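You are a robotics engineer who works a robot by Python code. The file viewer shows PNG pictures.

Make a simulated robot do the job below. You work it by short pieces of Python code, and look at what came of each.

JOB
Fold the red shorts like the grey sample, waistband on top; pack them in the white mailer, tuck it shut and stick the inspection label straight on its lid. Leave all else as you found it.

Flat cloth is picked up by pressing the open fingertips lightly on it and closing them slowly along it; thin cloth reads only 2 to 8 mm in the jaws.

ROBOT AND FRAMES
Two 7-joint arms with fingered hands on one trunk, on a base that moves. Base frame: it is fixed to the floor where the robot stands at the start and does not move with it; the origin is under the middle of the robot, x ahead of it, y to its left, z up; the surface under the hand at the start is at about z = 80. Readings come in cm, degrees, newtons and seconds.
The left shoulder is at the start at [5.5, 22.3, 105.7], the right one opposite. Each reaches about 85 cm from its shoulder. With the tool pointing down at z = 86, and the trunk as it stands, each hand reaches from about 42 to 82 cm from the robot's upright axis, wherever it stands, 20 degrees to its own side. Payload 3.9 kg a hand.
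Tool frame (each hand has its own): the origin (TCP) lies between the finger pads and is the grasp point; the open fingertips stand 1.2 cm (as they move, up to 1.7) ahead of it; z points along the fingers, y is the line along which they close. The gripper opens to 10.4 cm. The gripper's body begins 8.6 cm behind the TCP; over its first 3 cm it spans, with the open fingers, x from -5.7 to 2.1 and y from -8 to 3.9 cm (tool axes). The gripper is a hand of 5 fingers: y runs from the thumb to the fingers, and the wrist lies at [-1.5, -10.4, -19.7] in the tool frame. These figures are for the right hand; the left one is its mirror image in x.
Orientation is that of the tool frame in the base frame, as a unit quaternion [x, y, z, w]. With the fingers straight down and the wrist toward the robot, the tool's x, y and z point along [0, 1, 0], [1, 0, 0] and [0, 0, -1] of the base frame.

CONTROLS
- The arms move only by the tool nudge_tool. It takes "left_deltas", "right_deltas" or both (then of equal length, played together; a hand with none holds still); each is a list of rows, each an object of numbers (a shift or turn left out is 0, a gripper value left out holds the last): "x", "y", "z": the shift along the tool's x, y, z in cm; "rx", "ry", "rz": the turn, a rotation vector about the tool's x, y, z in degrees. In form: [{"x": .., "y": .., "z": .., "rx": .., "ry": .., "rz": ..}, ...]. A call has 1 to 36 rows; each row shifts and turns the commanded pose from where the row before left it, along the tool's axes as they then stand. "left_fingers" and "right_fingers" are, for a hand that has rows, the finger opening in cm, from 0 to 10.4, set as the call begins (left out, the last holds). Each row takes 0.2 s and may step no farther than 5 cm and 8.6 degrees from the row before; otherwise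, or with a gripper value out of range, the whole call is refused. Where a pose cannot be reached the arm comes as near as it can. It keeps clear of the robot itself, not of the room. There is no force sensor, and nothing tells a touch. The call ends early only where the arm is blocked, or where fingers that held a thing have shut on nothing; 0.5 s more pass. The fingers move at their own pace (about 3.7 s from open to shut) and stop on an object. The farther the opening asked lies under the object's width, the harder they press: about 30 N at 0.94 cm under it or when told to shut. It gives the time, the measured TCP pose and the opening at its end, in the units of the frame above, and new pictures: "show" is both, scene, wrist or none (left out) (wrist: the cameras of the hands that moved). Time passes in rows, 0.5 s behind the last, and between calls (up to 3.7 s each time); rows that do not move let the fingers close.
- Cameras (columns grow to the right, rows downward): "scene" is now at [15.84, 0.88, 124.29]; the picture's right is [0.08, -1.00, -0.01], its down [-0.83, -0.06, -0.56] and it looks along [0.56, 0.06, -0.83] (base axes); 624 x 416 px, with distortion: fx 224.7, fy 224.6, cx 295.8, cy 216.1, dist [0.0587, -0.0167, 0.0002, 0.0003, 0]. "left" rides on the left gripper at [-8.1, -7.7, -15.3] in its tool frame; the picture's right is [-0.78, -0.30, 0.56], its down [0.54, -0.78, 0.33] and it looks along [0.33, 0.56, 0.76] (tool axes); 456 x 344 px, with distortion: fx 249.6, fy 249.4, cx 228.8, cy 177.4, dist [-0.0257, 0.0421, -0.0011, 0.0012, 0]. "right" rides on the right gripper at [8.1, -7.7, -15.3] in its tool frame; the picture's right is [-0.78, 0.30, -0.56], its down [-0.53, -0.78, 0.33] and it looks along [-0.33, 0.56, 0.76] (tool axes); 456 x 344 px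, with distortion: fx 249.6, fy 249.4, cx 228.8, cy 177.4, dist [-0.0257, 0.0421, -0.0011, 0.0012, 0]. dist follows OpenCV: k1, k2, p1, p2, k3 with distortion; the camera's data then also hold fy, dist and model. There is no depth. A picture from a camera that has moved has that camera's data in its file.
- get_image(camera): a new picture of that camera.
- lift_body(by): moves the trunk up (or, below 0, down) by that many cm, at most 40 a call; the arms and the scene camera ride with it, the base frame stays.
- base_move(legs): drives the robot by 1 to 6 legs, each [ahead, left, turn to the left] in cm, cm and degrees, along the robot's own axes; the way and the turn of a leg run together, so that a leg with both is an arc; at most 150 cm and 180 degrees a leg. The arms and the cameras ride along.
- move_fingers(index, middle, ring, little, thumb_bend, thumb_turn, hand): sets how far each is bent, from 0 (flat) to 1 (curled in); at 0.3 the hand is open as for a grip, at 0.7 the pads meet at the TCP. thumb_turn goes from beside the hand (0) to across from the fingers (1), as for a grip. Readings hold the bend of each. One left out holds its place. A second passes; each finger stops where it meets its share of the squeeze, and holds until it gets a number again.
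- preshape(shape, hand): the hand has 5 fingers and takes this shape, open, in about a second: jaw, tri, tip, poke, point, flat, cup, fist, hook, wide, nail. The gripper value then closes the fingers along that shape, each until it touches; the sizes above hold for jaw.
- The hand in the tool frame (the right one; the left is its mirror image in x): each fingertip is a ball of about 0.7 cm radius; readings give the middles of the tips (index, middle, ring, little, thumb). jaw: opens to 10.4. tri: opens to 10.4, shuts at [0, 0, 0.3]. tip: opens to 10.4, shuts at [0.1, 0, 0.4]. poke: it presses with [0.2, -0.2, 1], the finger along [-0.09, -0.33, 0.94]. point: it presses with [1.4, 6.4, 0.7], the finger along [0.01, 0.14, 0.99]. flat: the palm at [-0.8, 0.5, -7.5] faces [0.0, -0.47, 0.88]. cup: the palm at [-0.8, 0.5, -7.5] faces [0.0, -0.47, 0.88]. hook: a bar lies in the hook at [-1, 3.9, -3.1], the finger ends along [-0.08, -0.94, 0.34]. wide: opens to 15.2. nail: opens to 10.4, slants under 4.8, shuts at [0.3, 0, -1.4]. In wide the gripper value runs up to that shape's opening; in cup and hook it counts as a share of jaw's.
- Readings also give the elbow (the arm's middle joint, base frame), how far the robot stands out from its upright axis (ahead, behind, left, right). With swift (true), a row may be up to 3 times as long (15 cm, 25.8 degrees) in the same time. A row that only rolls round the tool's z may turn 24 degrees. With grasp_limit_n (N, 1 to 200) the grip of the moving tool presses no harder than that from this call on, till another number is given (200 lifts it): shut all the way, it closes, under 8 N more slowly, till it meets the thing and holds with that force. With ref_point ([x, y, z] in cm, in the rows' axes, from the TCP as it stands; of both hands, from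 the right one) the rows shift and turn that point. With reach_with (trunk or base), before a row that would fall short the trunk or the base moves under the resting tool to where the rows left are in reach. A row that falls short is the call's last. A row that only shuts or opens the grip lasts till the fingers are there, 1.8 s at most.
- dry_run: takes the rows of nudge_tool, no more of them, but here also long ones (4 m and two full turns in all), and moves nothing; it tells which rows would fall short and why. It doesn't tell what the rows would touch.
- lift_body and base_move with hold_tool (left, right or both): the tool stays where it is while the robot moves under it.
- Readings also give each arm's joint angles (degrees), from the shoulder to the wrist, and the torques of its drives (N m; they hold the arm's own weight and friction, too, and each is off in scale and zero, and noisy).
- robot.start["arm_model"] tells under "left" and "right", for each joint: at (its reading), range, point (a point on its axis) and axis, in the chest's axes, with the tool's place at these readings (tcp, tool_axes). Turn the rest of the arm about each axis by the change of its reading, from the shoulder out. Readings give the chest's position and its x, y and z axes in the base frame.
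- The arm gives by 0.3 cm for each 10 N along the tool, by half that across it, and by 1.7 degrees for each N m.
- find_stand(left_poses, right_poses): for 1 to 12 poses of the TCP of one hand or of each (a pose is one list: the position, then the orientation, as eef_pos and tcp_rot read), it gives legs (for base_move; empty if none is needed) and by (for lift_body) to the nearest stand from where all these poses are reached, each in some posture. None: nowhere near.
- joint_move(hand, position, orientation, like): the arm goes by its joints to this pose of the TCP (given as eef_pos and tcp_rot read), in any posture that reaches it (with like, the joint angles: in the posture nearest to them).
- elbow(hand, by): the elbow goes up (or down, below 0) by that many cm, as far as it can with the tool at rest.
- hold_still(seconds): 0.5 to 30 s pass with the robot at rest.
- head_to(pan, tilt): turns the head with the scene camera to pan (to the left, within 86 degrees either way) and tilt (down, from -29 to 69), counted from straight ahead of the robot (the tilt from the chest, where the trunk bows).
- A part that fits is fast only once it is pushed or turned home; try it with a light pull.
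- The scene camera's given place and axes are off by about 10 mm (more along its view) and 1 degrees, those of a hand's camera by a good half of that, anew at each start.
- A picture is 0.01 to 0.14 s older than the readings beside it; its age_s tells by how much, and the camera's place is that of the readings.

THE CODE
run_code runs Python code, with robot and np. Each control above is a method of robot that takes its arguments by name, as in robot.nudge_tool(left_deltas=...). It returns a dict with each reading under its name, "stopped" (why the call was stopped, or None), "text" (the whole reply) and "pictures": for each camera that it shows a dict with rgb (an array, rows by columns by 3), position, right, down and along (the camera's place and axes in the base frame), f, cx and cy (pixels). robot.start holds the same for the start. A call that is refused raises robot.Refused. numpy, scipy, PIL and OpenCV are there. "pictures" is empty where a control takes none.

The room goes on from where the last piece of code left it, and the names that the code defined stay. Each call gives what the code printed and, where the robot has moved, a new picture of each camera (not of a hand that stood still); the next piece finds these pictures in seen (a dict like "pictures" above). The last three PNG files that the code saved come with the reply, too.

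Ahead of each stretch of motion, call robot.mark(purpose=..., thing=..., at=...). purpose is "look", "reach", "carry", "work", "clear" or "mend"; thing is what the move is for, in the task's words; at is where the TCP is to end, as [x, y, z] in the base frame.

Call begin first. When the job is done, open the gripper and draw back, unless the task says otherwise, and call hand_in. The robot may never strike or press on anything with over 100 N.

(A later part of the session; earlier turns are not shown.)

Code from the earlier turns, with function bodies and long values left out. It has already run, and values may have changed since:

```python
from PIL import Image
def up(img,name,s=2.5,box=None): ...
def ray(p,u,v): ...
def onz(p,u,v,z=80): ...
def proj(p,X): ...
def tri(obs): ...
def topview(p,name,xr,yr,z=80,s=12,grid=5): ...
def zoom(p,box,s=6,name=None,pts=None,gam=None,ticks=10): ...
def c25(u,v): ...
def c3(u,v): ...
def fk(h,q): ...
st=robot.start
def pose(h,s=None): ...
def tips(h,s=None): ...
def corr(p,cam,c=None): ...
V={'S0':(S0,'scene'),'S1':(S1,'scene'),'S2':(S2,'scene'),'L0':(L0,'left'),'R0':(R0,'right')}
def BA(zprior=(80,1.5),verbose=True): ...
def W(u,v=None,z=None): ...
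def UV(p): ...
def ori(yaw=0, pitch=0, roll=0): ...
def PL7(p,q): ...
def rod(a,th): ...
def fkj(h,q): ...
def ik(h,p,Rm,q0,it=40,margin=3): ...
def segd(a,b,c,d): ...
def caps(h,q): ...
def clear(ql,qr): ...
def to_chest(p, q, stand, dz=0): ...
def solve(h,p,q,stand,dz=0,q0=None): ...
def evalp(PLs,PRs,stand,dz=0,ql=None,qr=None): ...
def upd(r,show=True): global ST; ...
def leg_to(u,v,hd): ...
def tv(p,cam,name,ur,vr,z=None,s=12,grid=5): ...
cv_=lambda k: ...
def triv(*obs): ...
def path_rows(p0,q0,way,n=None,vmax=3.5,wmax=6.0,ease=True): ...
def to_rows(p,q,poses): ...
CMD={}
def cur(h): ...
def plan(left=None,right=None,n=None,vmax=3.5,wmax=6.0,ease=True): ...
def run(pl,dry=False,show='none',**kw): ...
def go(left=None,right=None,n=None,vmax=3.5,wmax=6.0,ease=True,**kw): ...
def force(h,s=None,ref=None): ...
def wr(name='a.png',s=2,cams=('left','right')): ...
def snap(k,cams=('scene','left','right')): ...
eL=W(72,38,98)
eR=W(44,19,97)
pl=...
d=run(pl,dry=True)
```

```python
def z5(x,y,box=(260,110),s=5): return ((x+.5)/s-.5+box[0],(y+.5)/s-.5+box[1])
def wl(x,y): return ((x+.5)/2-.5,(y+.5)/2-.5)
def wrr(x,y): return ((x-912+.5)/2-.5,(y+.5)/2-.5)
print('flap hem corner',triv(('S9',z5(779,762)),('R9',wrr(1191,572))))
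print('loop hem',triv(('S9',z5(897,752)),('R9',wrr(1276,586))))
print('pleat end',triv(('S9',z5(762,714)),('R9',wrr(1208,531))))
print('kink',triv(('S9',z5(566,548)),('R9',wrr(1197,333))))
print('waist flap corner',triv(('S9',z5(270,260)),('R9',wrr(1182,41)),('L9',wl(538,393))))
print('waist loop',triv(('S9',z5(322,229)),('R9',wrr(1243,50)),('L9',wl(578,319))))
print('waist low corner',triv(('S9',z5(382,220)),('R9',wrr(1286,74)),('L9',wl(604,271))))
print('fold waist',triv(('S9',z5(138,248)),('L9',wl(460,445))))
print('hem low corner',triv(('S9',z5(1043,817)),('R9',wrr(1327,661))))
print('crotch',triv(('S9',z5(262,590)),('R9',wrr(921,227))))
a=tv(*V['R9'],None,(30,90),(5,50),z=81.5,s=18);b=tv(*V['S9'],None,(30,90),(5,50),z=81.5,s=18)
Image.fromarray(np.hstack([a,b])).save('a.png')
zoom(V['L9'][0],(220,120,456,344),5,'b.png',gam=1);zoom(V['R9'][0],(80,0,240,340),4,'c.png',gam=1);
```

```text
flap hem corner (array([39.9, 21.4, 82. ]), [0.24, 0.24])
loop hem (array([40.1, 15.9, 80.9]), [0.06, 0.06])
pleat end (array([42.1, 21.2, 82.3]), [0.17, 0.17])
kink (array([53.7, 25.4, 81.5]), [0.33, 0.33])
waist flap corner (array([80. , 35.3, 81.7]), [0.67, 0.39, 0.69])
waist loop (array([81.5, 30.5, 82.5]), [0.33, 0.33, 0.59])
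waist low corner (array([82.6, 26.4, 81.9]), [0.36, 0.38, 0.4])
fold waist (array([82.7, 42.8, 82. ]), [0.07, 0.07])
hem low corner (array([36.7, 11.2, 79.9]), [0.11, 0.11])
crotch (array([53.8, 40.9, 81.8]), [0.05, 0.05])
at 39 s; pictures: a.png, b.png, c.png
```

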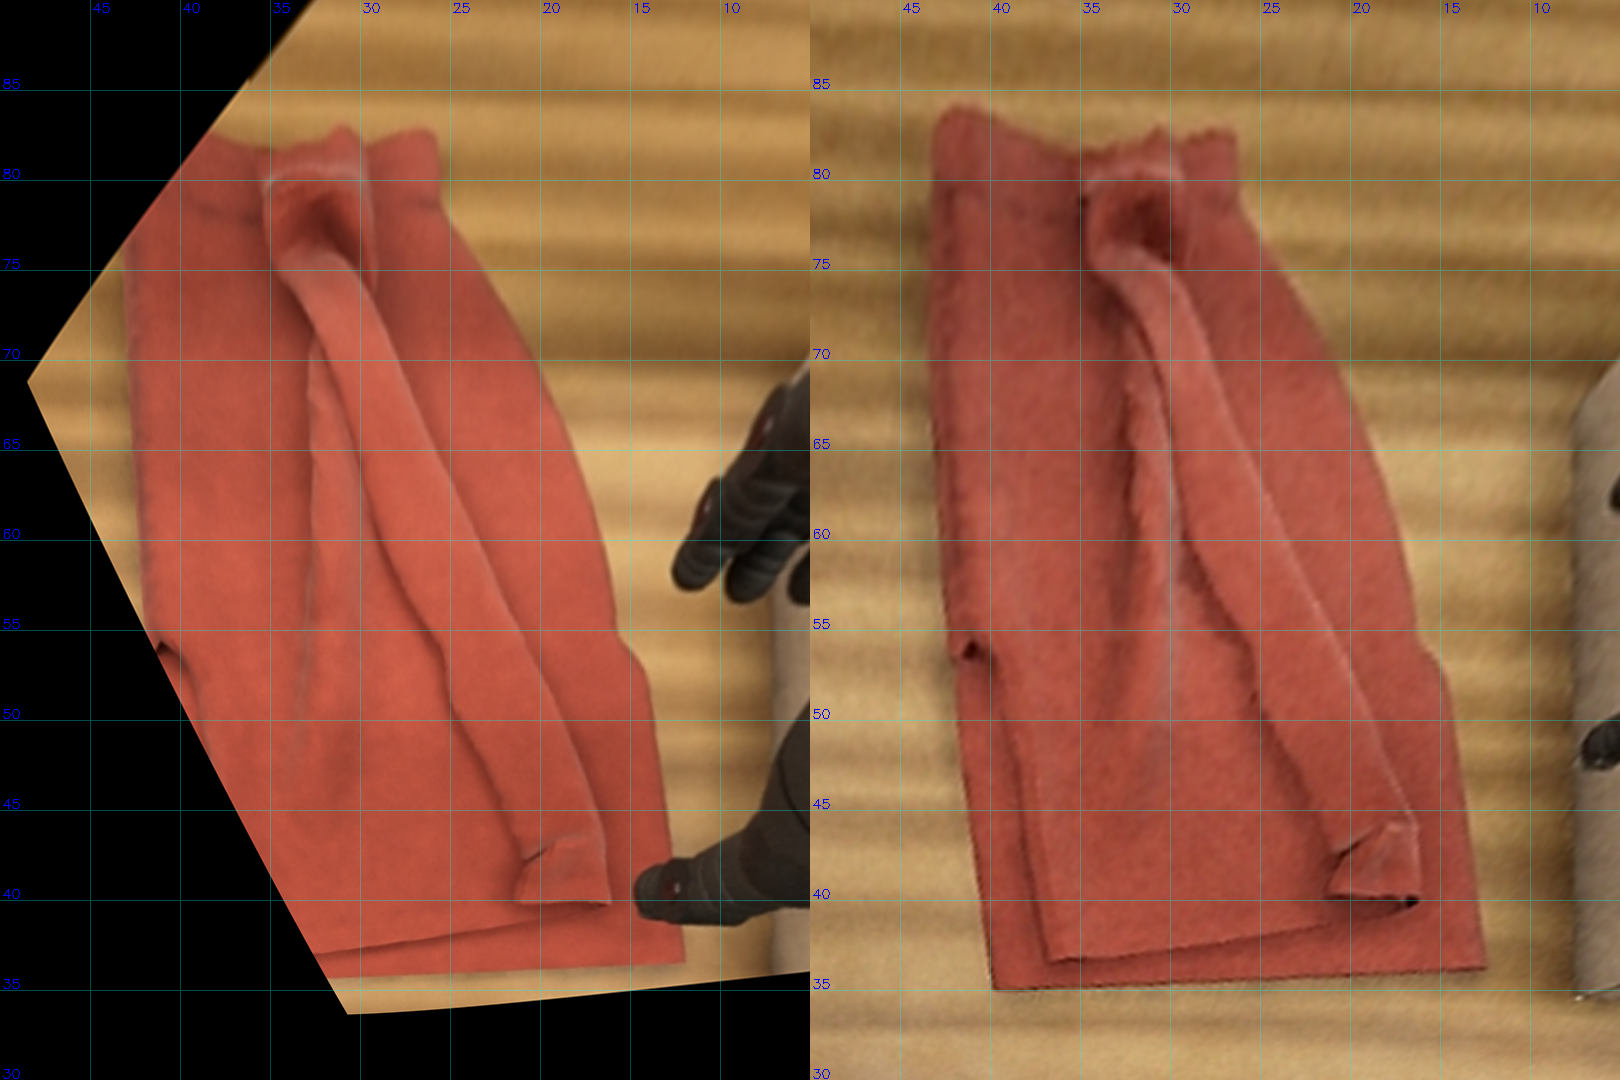

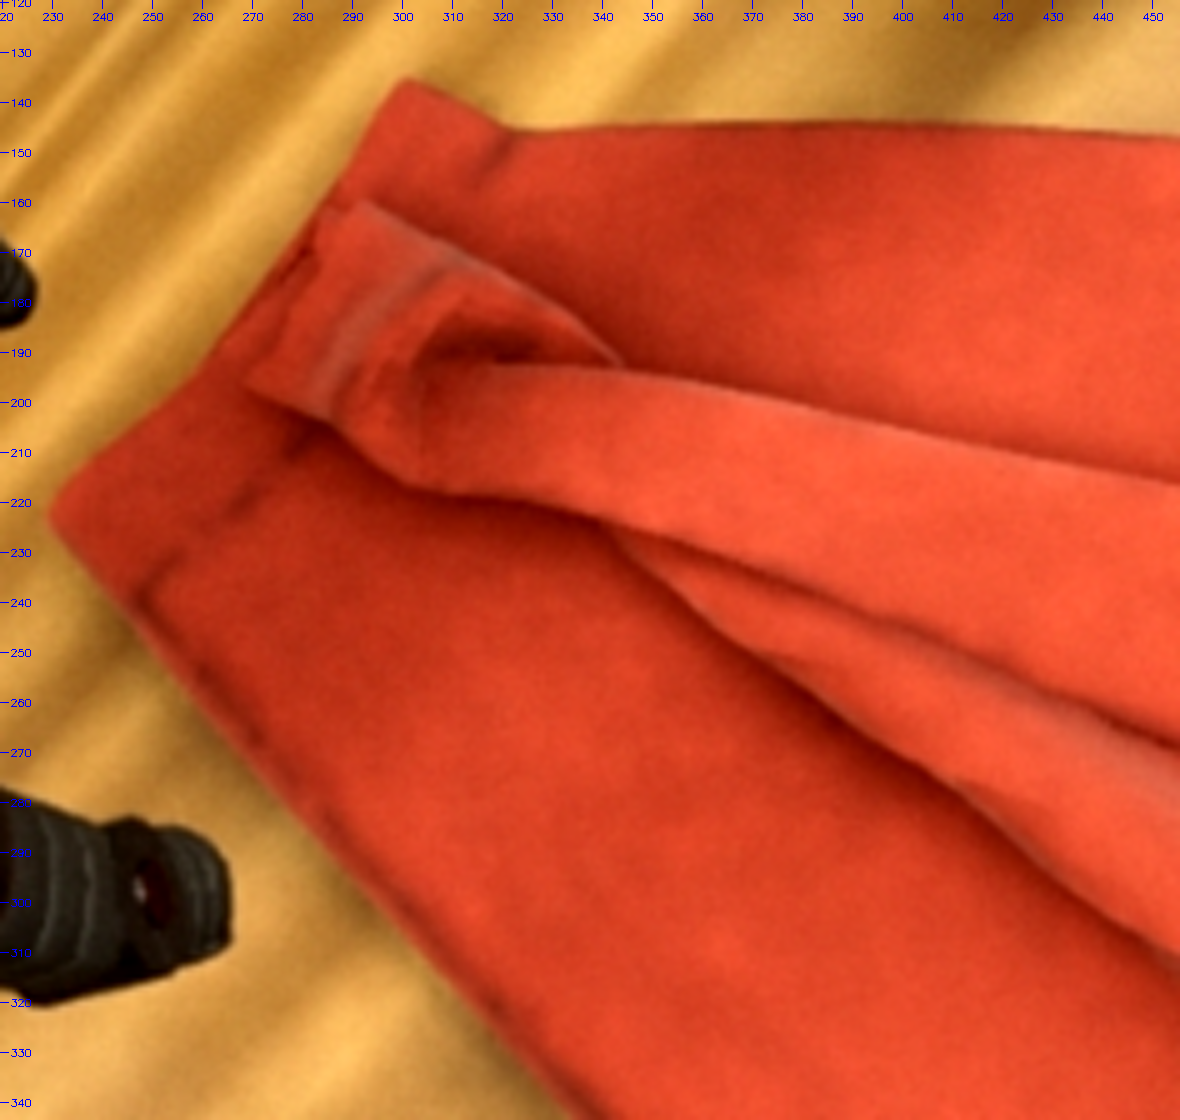

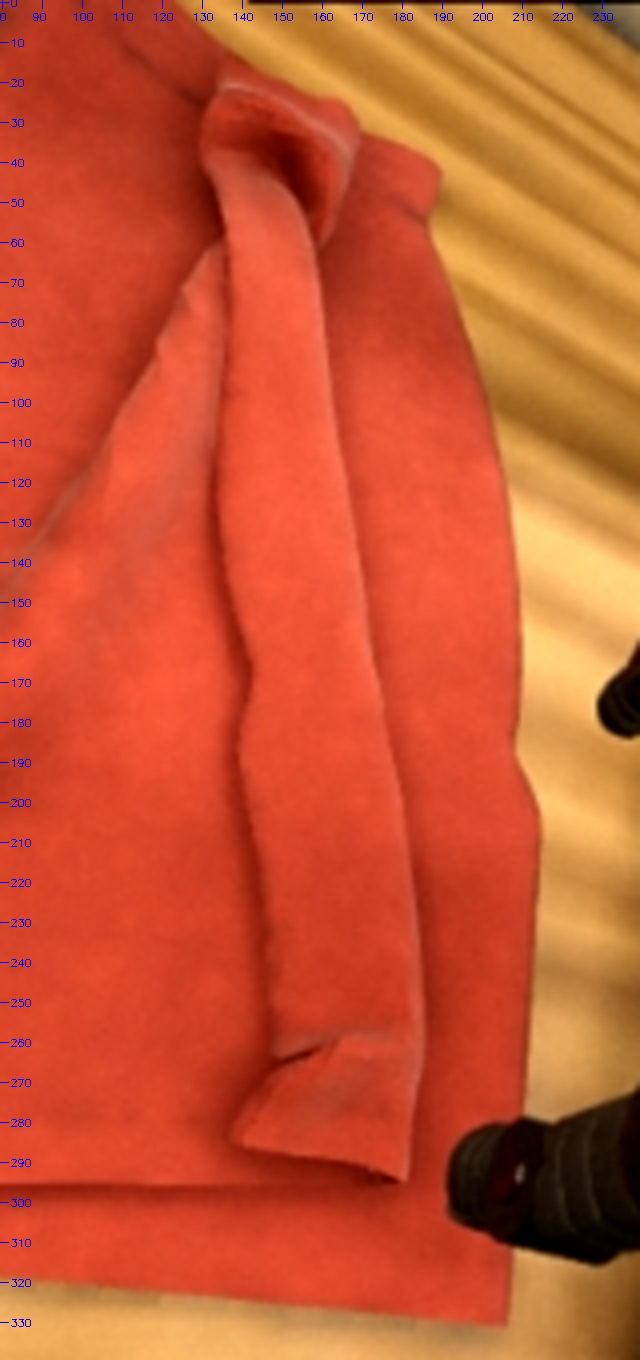

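```python
robot.mark(purpose='reach',thing='turned-back edge of the red shorts',at=list(W(71,32.6,98)))
r=upd(robot.base_move(legs=[leg_to(4,28,-10)]));CMD.clear()
snap(10)
tv(*V['S10'],'a.png',(25,95),(0,60),z=81.2,s=16)
sL0=W(73.5,41.5,82.45);sL1=W(74.8,17.5,82.3);sR0=W(47.2,27,82.0);sR1=W(46.3,11.8,82.0)
oL=ori(-30,0,5);oR=ori(15,0,-20)
go(left=[(sL0+[0,0,4],oL),(sL0,oL),(sL1,oL)],right=[(sR0+[0,0,4],oR),(sR0,oR),(sR1,oR)],dry=True)
for h,p,o in(('left',sL0,oL),('left',sL1,oL),('right',sR0,oR),('right',sR1,oR)):
    print(h,UV(p+o.apply(np.array(st[h+'_fingertips']))).round(1).tolist())
```

```text
t 41.2 stopped None
  left [70.77 32.52 98.01] w 8.05 q [90.9, 25.5, -52.9, 81.0, 45.2, -97.5, 45.6] el [ 45.  56. 103.]
  right [49.79  5.95 97.  ] w 7.99 q [90.5, 45.9, -57.3, 117.9, -109.3, 89.2, -130.0] el [ 25. -22. 103.]
  base [ 3.9 27.6] -9.8 chest [2.64, 27.54, 106.28]
17 rows: every row is in reach
left fingertips at the last pose, as now bent (base frame): [[76.4, 23.4, 81.9], [77.1, 25.0, 82.1], [77.8, 26.5, 82.6], [78.2, 27.7, 84.1], [68.0, 27.8, 82.1]]
right fingertips at the last pose, as now bent (base frame): [[48.9, 19.1, 81.4], [49.5, 17.6, 82.0], [50.1, 16.2, 83.0], [50.5, 15.5, 84.9], [40.3, 15.1, 81.7]]
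left [[78.2, 38.1, 82.1], [79.2, 39.4, 82.1], [80.1, 41.0, 82.7], [80.5, 42.2, 84.7], [68.3, 44.5, 82.2]]
left [[79.5, 14.1, 82.0], [80.5, 15.4, 82.0], [81.4, 17.0, 82.5], [81.8, 18.2, 84.6], [69.6, 20.5, 82.1]]
right [[52.7, 29.0, 81.5], [53.2, 27.4, 82.0], [53.6, 26.0, 83.0], [53.5, 25.2, 85.3], [41.6, 25.5, 81.8]]
right [[51.8, 13.8, 81.5], [52.3, 12.2, 82.0], [52.7, 10.8, 83.0], [52.6, 10.0, 85.3], [40.7, 10.3, 81.8]]
at 41 s; pictures: scene, right, left, a.png
```

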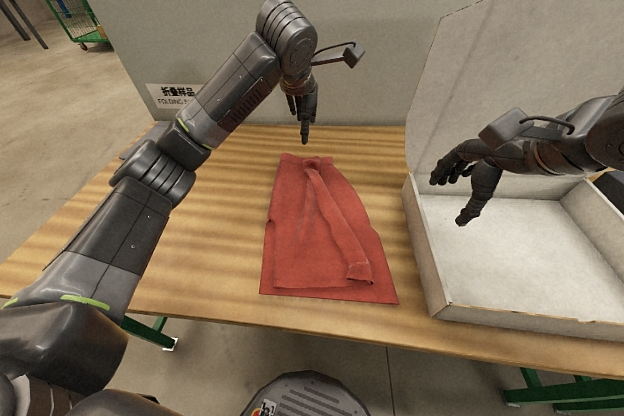

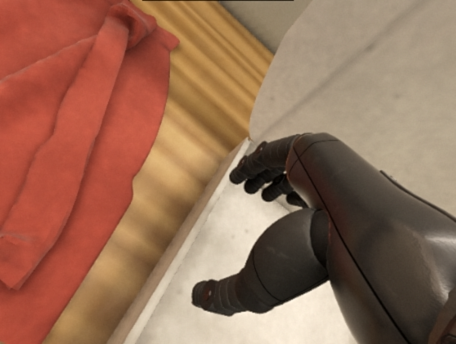

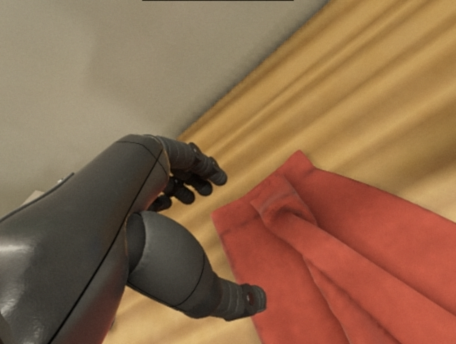

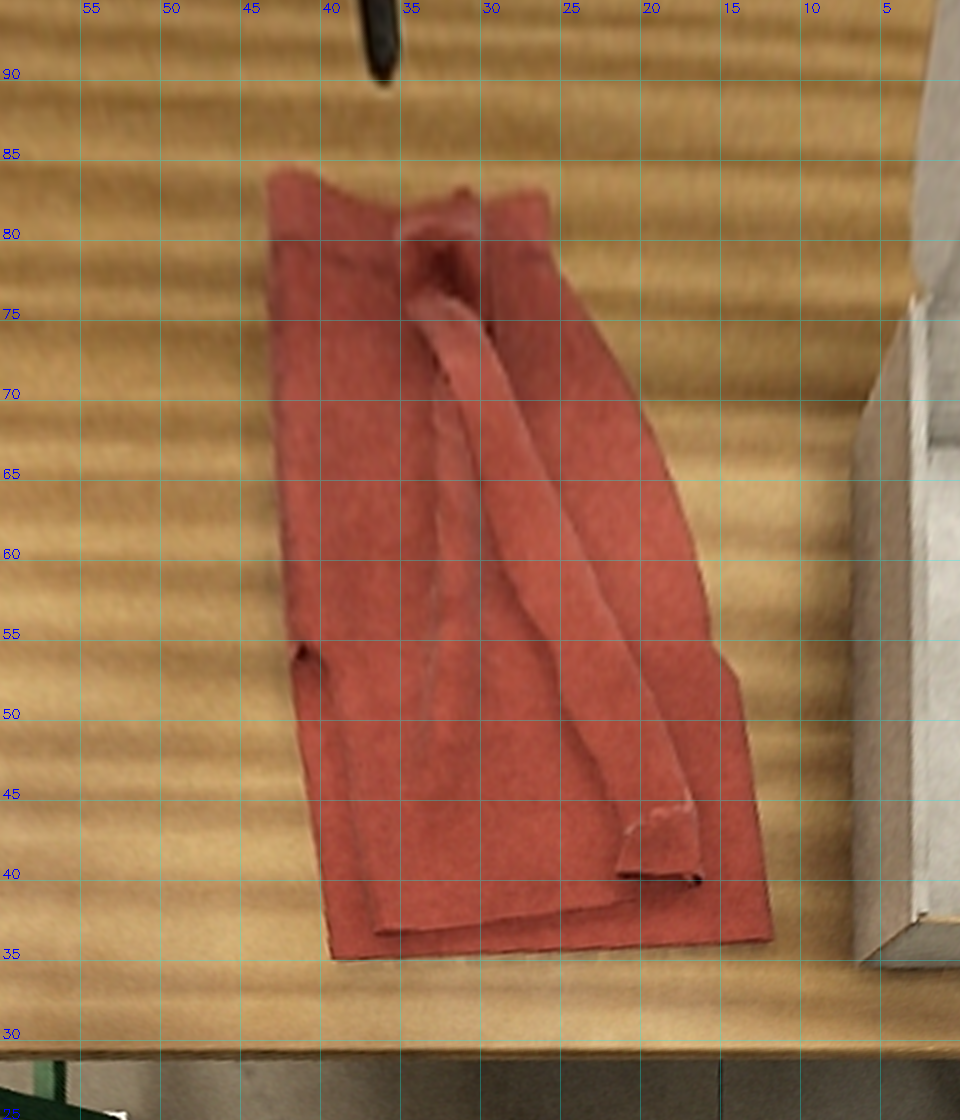

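```python
oL0=ori(10,1,5);oL1=ori(-27,1,5);oR=ori(15,1.5,-20)
sL0=W(73.4,37.4,82.35);sR0=W(47.2,26.7,82.1)
robot.mark(purpose='reach',thing='turned-back edge of the red shorts',at=list(sL0))
pl=plan(left=[(sL0+[0,0,5],oL0),(sL0,oL0)],right=[(W(47.5,22,90),ori(13,1,-15)),(sR0+[0,0,3],oR),(sR0,oR)],n=13)
d=run(pl,dry=True)
if 'every row' in d['text']:
    r=run(pl,left_fingers=10.4,right_fingers=10.4)
    for h in('left','right'): print(UV(tips(h)).round(2).tolist())
    wr()
```

```text
13 rows: every row is in reach
left fingertips at the last pose, as now bent (base frame): [[73.4, 46.2, 82.0], [73.0, 47.9, 82.1], [72.5, 49.5, 82.7], [72.0, 50.6, 84.2], [64.1, 44.1, 82.0]]
right fingertips at the last pose, as now bent (base frame): [[48.2, 34.0, 81.6], [48.8, 32.5, 82.2], [49.3, 31.2, 83.2], [49.7, 30.4, 85.1], [39.6, 30.0, 81.7]]
t 44.9 stopped None
  left [73.35 37.54 82.29] w 9.9 q [76.9, 28.0, -59.1, 78.8, 30.9, -88.8, 56.2] el [43. 57. 95.]
  right [47.27 26.8  82.09] w 9.6 q [98.9, 3.2, -98.4, 112.1, -134.2, 96.2, -101.9] el [ 38.  -1. 105.]
  base [ 3.9 27.6] -9.8 chest [2.68, 27.76, 106.18]
  err left [-0.05  0.14 -0.06] [0.1 0.1 0.1]
  err right [ 0.07  0.1  -0.01] [ 0.  -0.1 -0.2]
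[[79.24, 37.95, 82.04], [79.02, 39.62, 82.09], [78.56, 41.28, 82.63], [78.18, 42.6, 84.7], [67.56, 36.58, 82.0]]
[[52.74, 28.79, 81.85], [53.29, 27.22, 82.23], [53.62, 25.84, 83.19], [53.48, 24.94, 85.4], [41.48, 25.17, 81.78]]
at 45 s; pictures: scene, right, left, a.png
```

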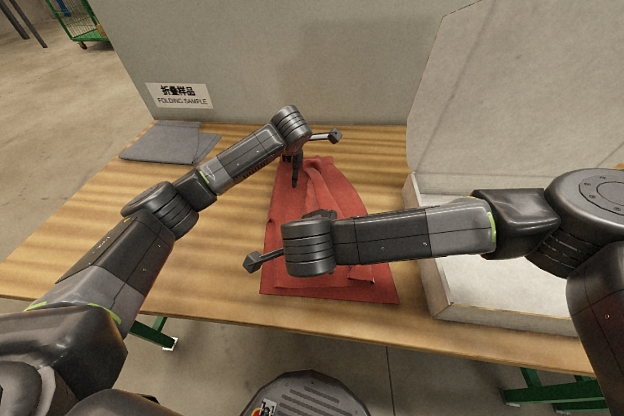

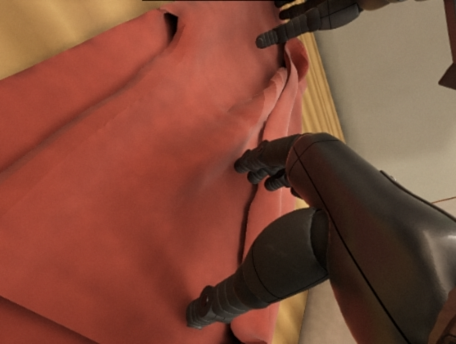

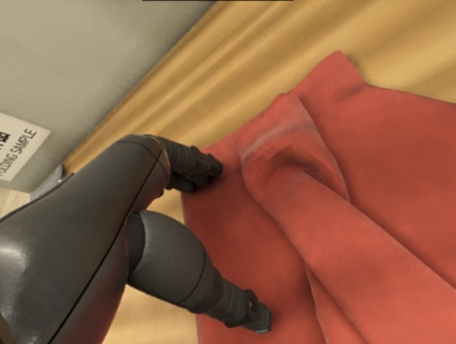

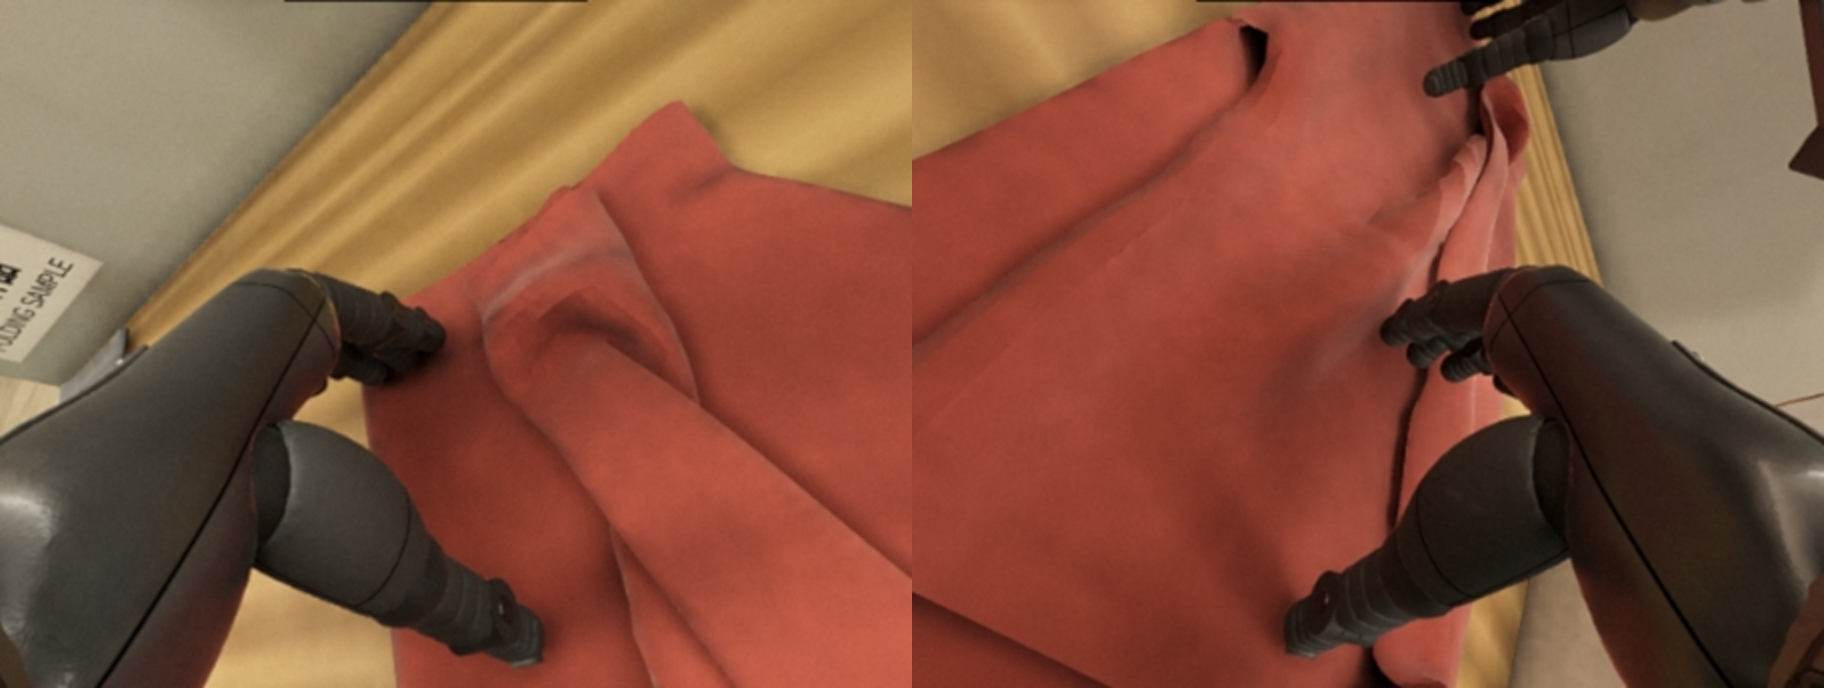

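```python
mL=W(73.9,29.5,82.35);mR=W(46.8,19.7,82.1)
robot.mark(purpose='work',thing='stroke the edge of the red shorts flat',at=list(mL))
r=go(left=[(mL,ori(0,1,5))],right=[(mR,oR)],n=9)
snap(11)
tv(*V['S11'],'a.png',(25,95),(0,60),z=81.2,s=16);wr('b.png')
```

```text
t 47.3 stopped None
  left [73.86 29.61 82.35] w 9.9 q [79.4, 19.1, -61.5, 71.6, 31.8, -84.0, 50.8] el [44. 52. 96.]
  right [46.86 19.68 82.15] w 9.6 q [99.5, 16.2, -99.7, 121.9, -136.1, 93.6, -103.9] el [ 36.  -8. 106.]
  base [ 3.9 27.6] -9.8 chest [2.65, 27.69, 106.26]
  err left [-0.04  0.11  0.  ] [0.1 0.2 0.3]
  err right [ 0.06 -0.02  0.05] [ 0.1 -0.1 -0.2]
at 48 s; pictures: scene, right, left, a.png, b.png
```

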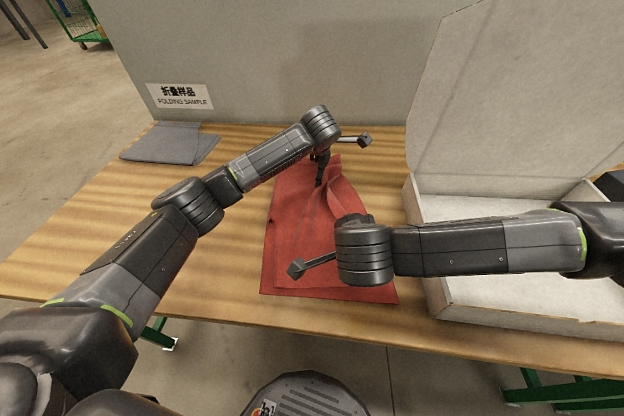

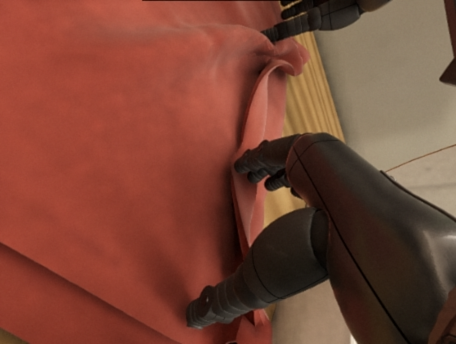

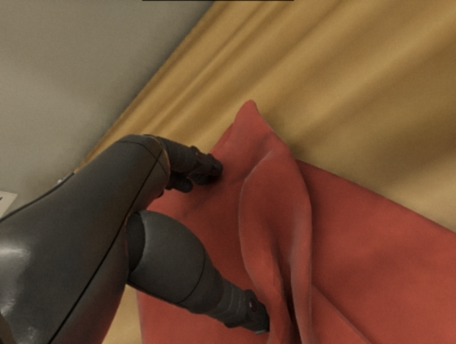

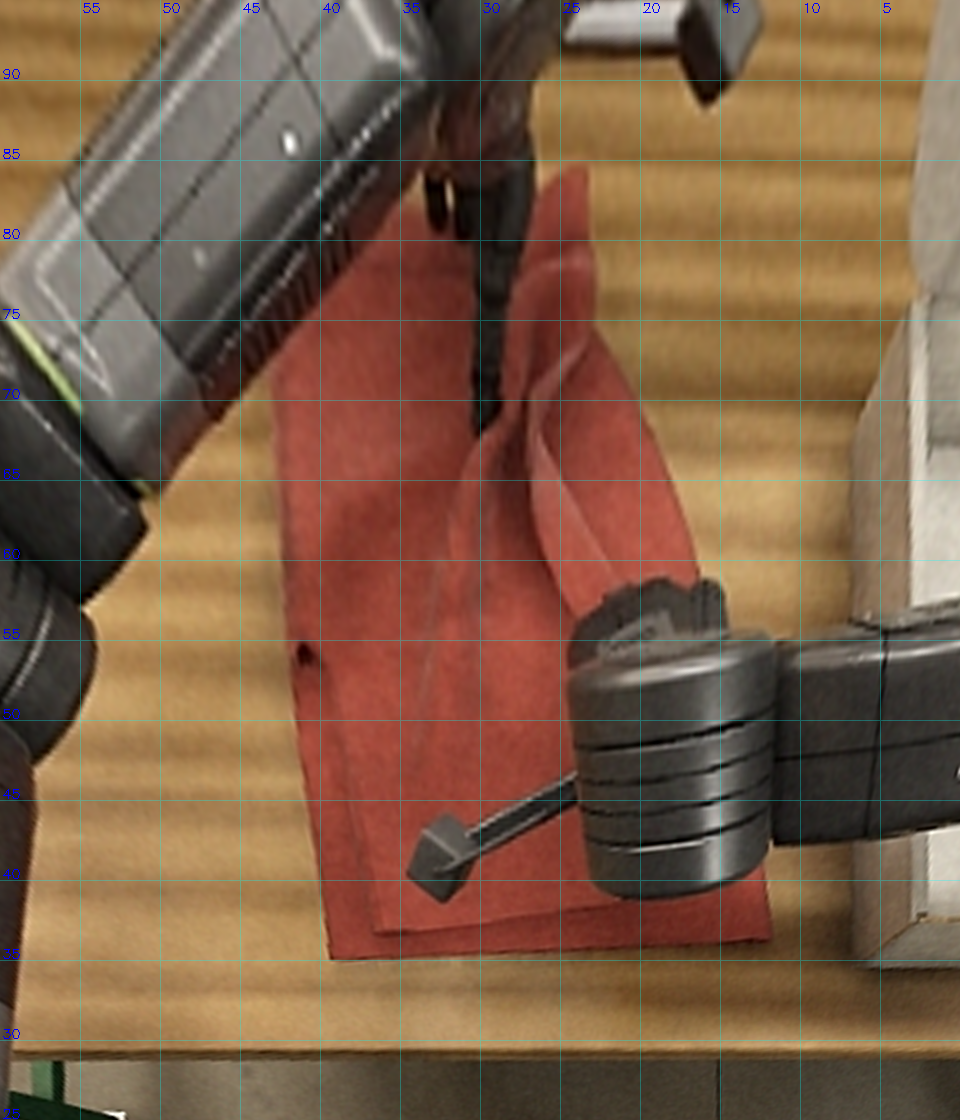

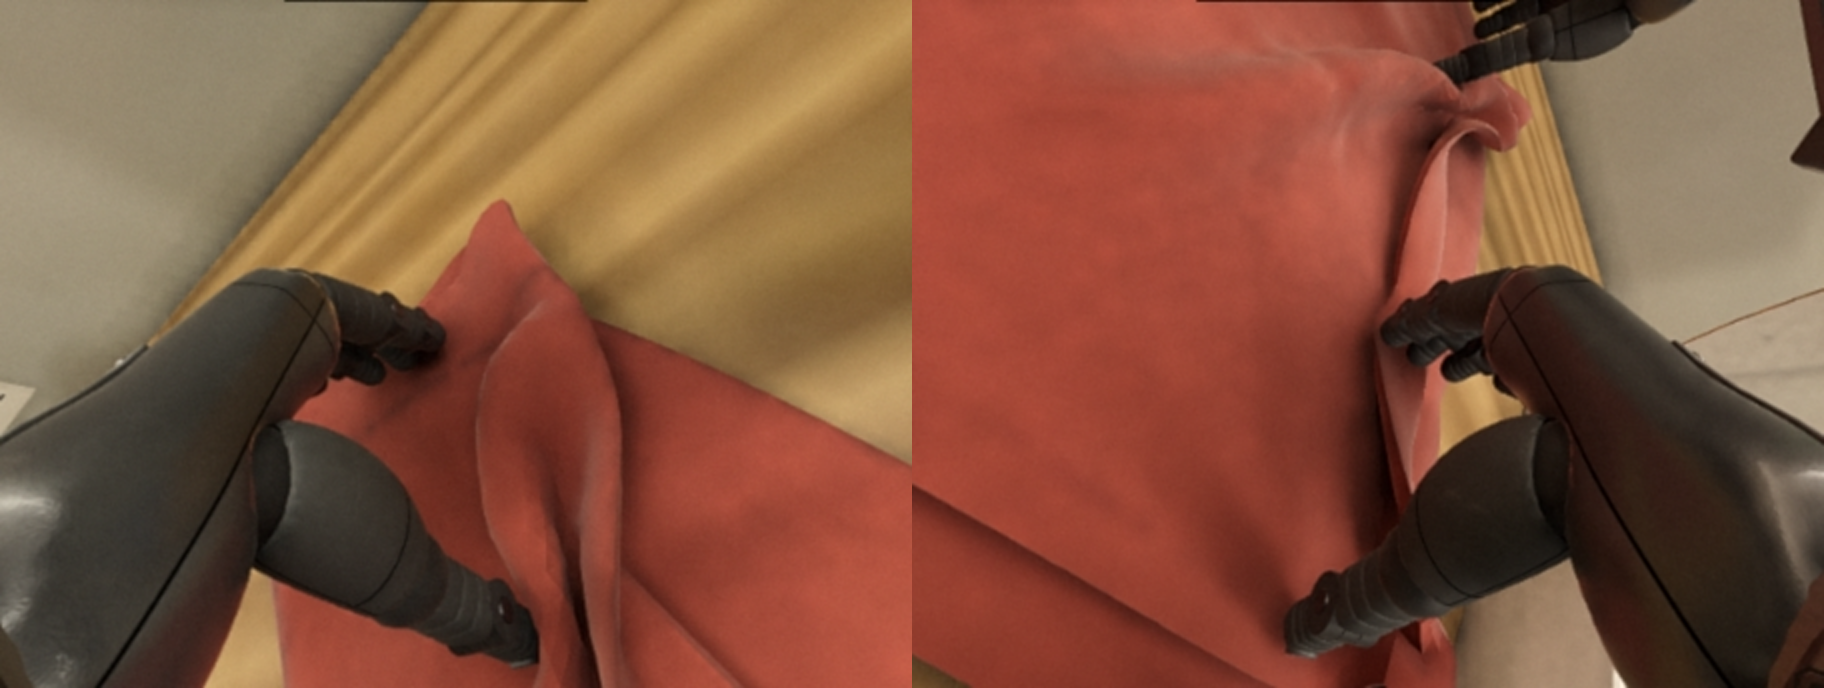

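```python
eL=W(72.3,17.8,83.15);eR=W(46.3,11.8,82.05)
oL1=ori(-22,9,5)
robot.mark(purpose='work',thing='stroke the edge of the red shorts flat',at=list(eL))
pl=plan(left=[(W(73.5,26,83.15),ori(-5,9,5)),(eL,oL1)],right=[(eR,oR)],n=11)
d=run(pl,dry=True)
print('cam',UV(eL+oL1.apply([-8.1,-7.7,-15.3])))
if 'every row' in d['text']:
    r=run(pl)
    snap(12)
    tv(*V['S12'],'a.png',(25,95),(0,60),z=81.2,s=16);wr('b.png')
```

```text
11 rows: every row is in reach
left fingertips at the last pose, as now bent (base frame): [[75.2, 23.7, 83.8], [75.8, 25.3, 83.8], [76.2, 26.8, 84.4], [76.1, 28.4, 86.3], [64.3, 27.5, 82.1]]
right fingertips at the last pose, as now bent (base frame): [[50.0, 19.6, 81.8], [50.7, 18.1, 82.2], [51.2, 16.7, 83.2], [51.2, 15.8, 85.4], [39.2, 14.6, 81.7]]
cam [59.55259444 12.94012535 96.29820405]
t 51.5 stopped None
  left [72.3  17.85 83.19] w 10.39 q [79.3, 12.4, -64.8, 72.3, 31.7, -69.6, 40.8] el [44. 48. 96.]
  right [46.34 11.87 82.11] w 9.6 q [100.9, 31.5, -102.0, 129.6, -138.5, 87.8, -108.6] el [ 31. -16. 106.]
  base [ 3.9 27.6] -9.8 chest [2.64, 27.6, 106.27]
  err left [0.   0.05 0.04] [-0.3  0.1 -0.1]
  err right [0.04 0.07 0.06] [ 0.1 -0.1 -0.2]
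at 52 s; pictures: scene, right, left, a.png, b.png
```

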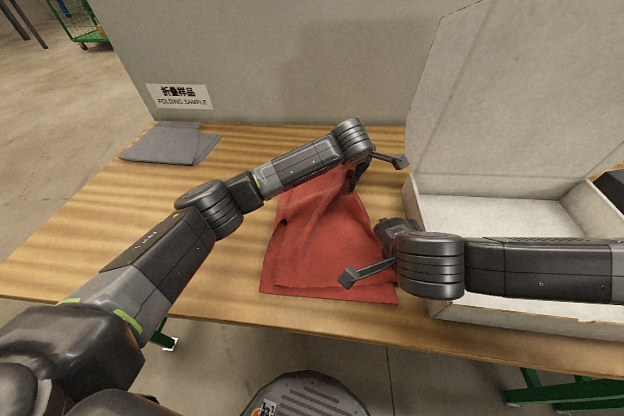

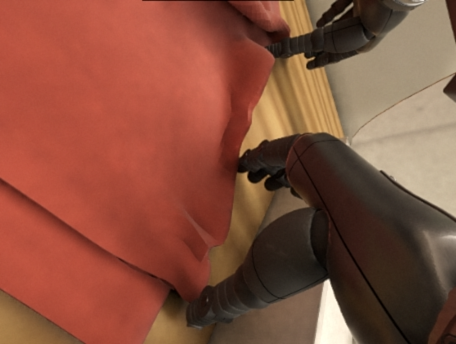

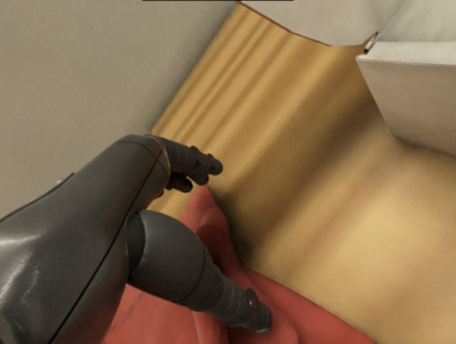

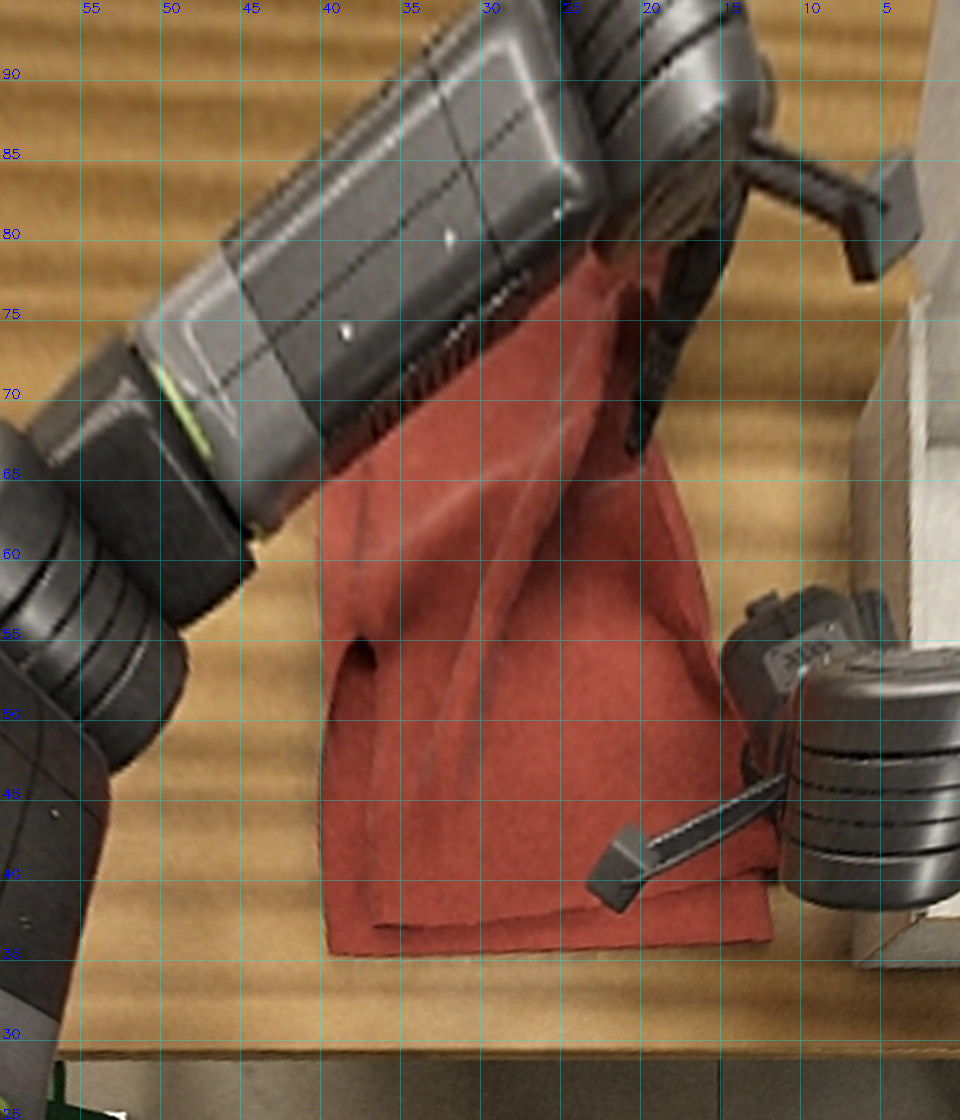

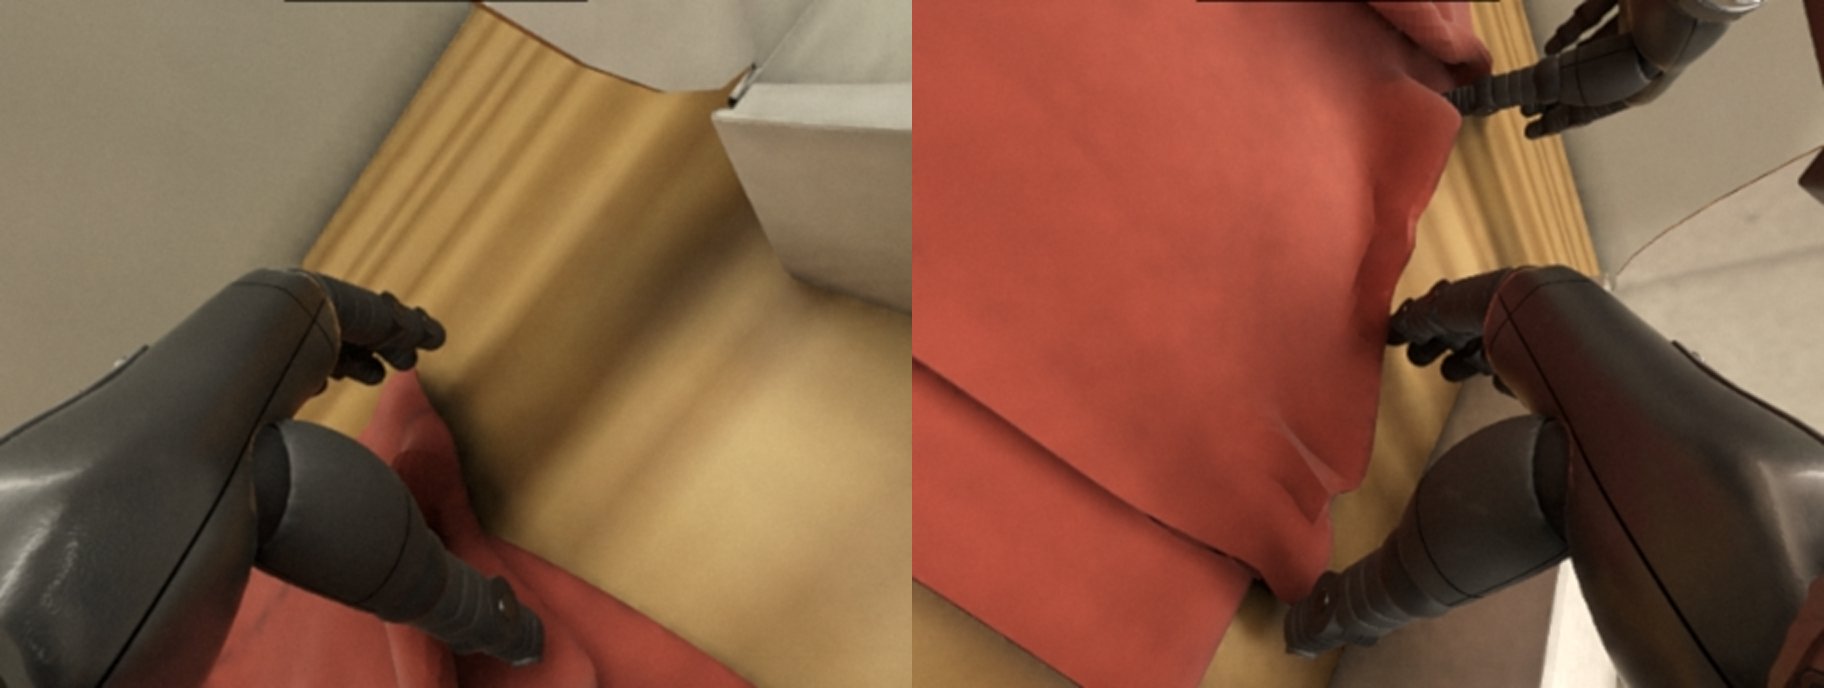

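```python
eL=W(64,36,100);eR=W(50,8,99)
robot.mark(purpose='clear',thing='red shorts',at=list(eL))
pl=plan(left=[(W(71.8,18.5,88),ori(-22,6,3)),(eL,ori(-15))],right=[(W(46.5,11.5,88),ori(13,0,-15)),(eR,ori(10))],n=10)
d=run(pl,dry=True)
if 'every row' in d['text']:
    r=run(pl)
    snap(13)
    a=tv(*V['S13'],None,(30,90),(5,50),z=81.3,s=18);b=tv(*V['L13'],None,(30,90),(5,50),z=81.3,s=18)
    Image.fromarray(np.hstack([a,b])).save('a.png');wr('b.png')
    zoom(V['S13'][0],(240,130,420,320),6,'c.png',gam=1);
```

```text
10 rows: every row is in reach
left fingertips at the last pose, as now bent (base frame): [[65.2, 41.6, 99.7], [65.6, 43.3, 99.6], [65.8, 44.9, 100.0], [65.9, 46.6, 101.9], [53.7, 44.0, 99.8]]
right fingertips at the last pose, as now bent (base frame): [[54.2, 15.8, 98.8], [54.8, 14.2, 98.6], [55.3, 12.6, 99.0], [55.4, 11.1, 100.9], [43.1, 11.9, 98.8]]
t 55.1 stopped None
  left [ 63.97  36.26 100.03] w 10.39 q [89.1, 37.3, -48.6, 98.9, 57.7, -99.7, 40.7] el [ 43.  62. 102.]
  right [50.03  8.12 99.  ] w 9.6 q [112.6, 44.6, -80.3, 116.2, -102.3, 80.6, -126.3] el [ 25. -21. 112.]
  base [ 3.9 27.6] -9.8 chest [2.62, 27.64, 106.22]
  err left [-0.03  0.26  0.03] [-0.2  0.   0.1]
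  err right [0.03 0.12 0.  ] [-0.   0.3 -0.1]
at 56 s; pictures: scene, right, left, a.png, b.png, c.png
```

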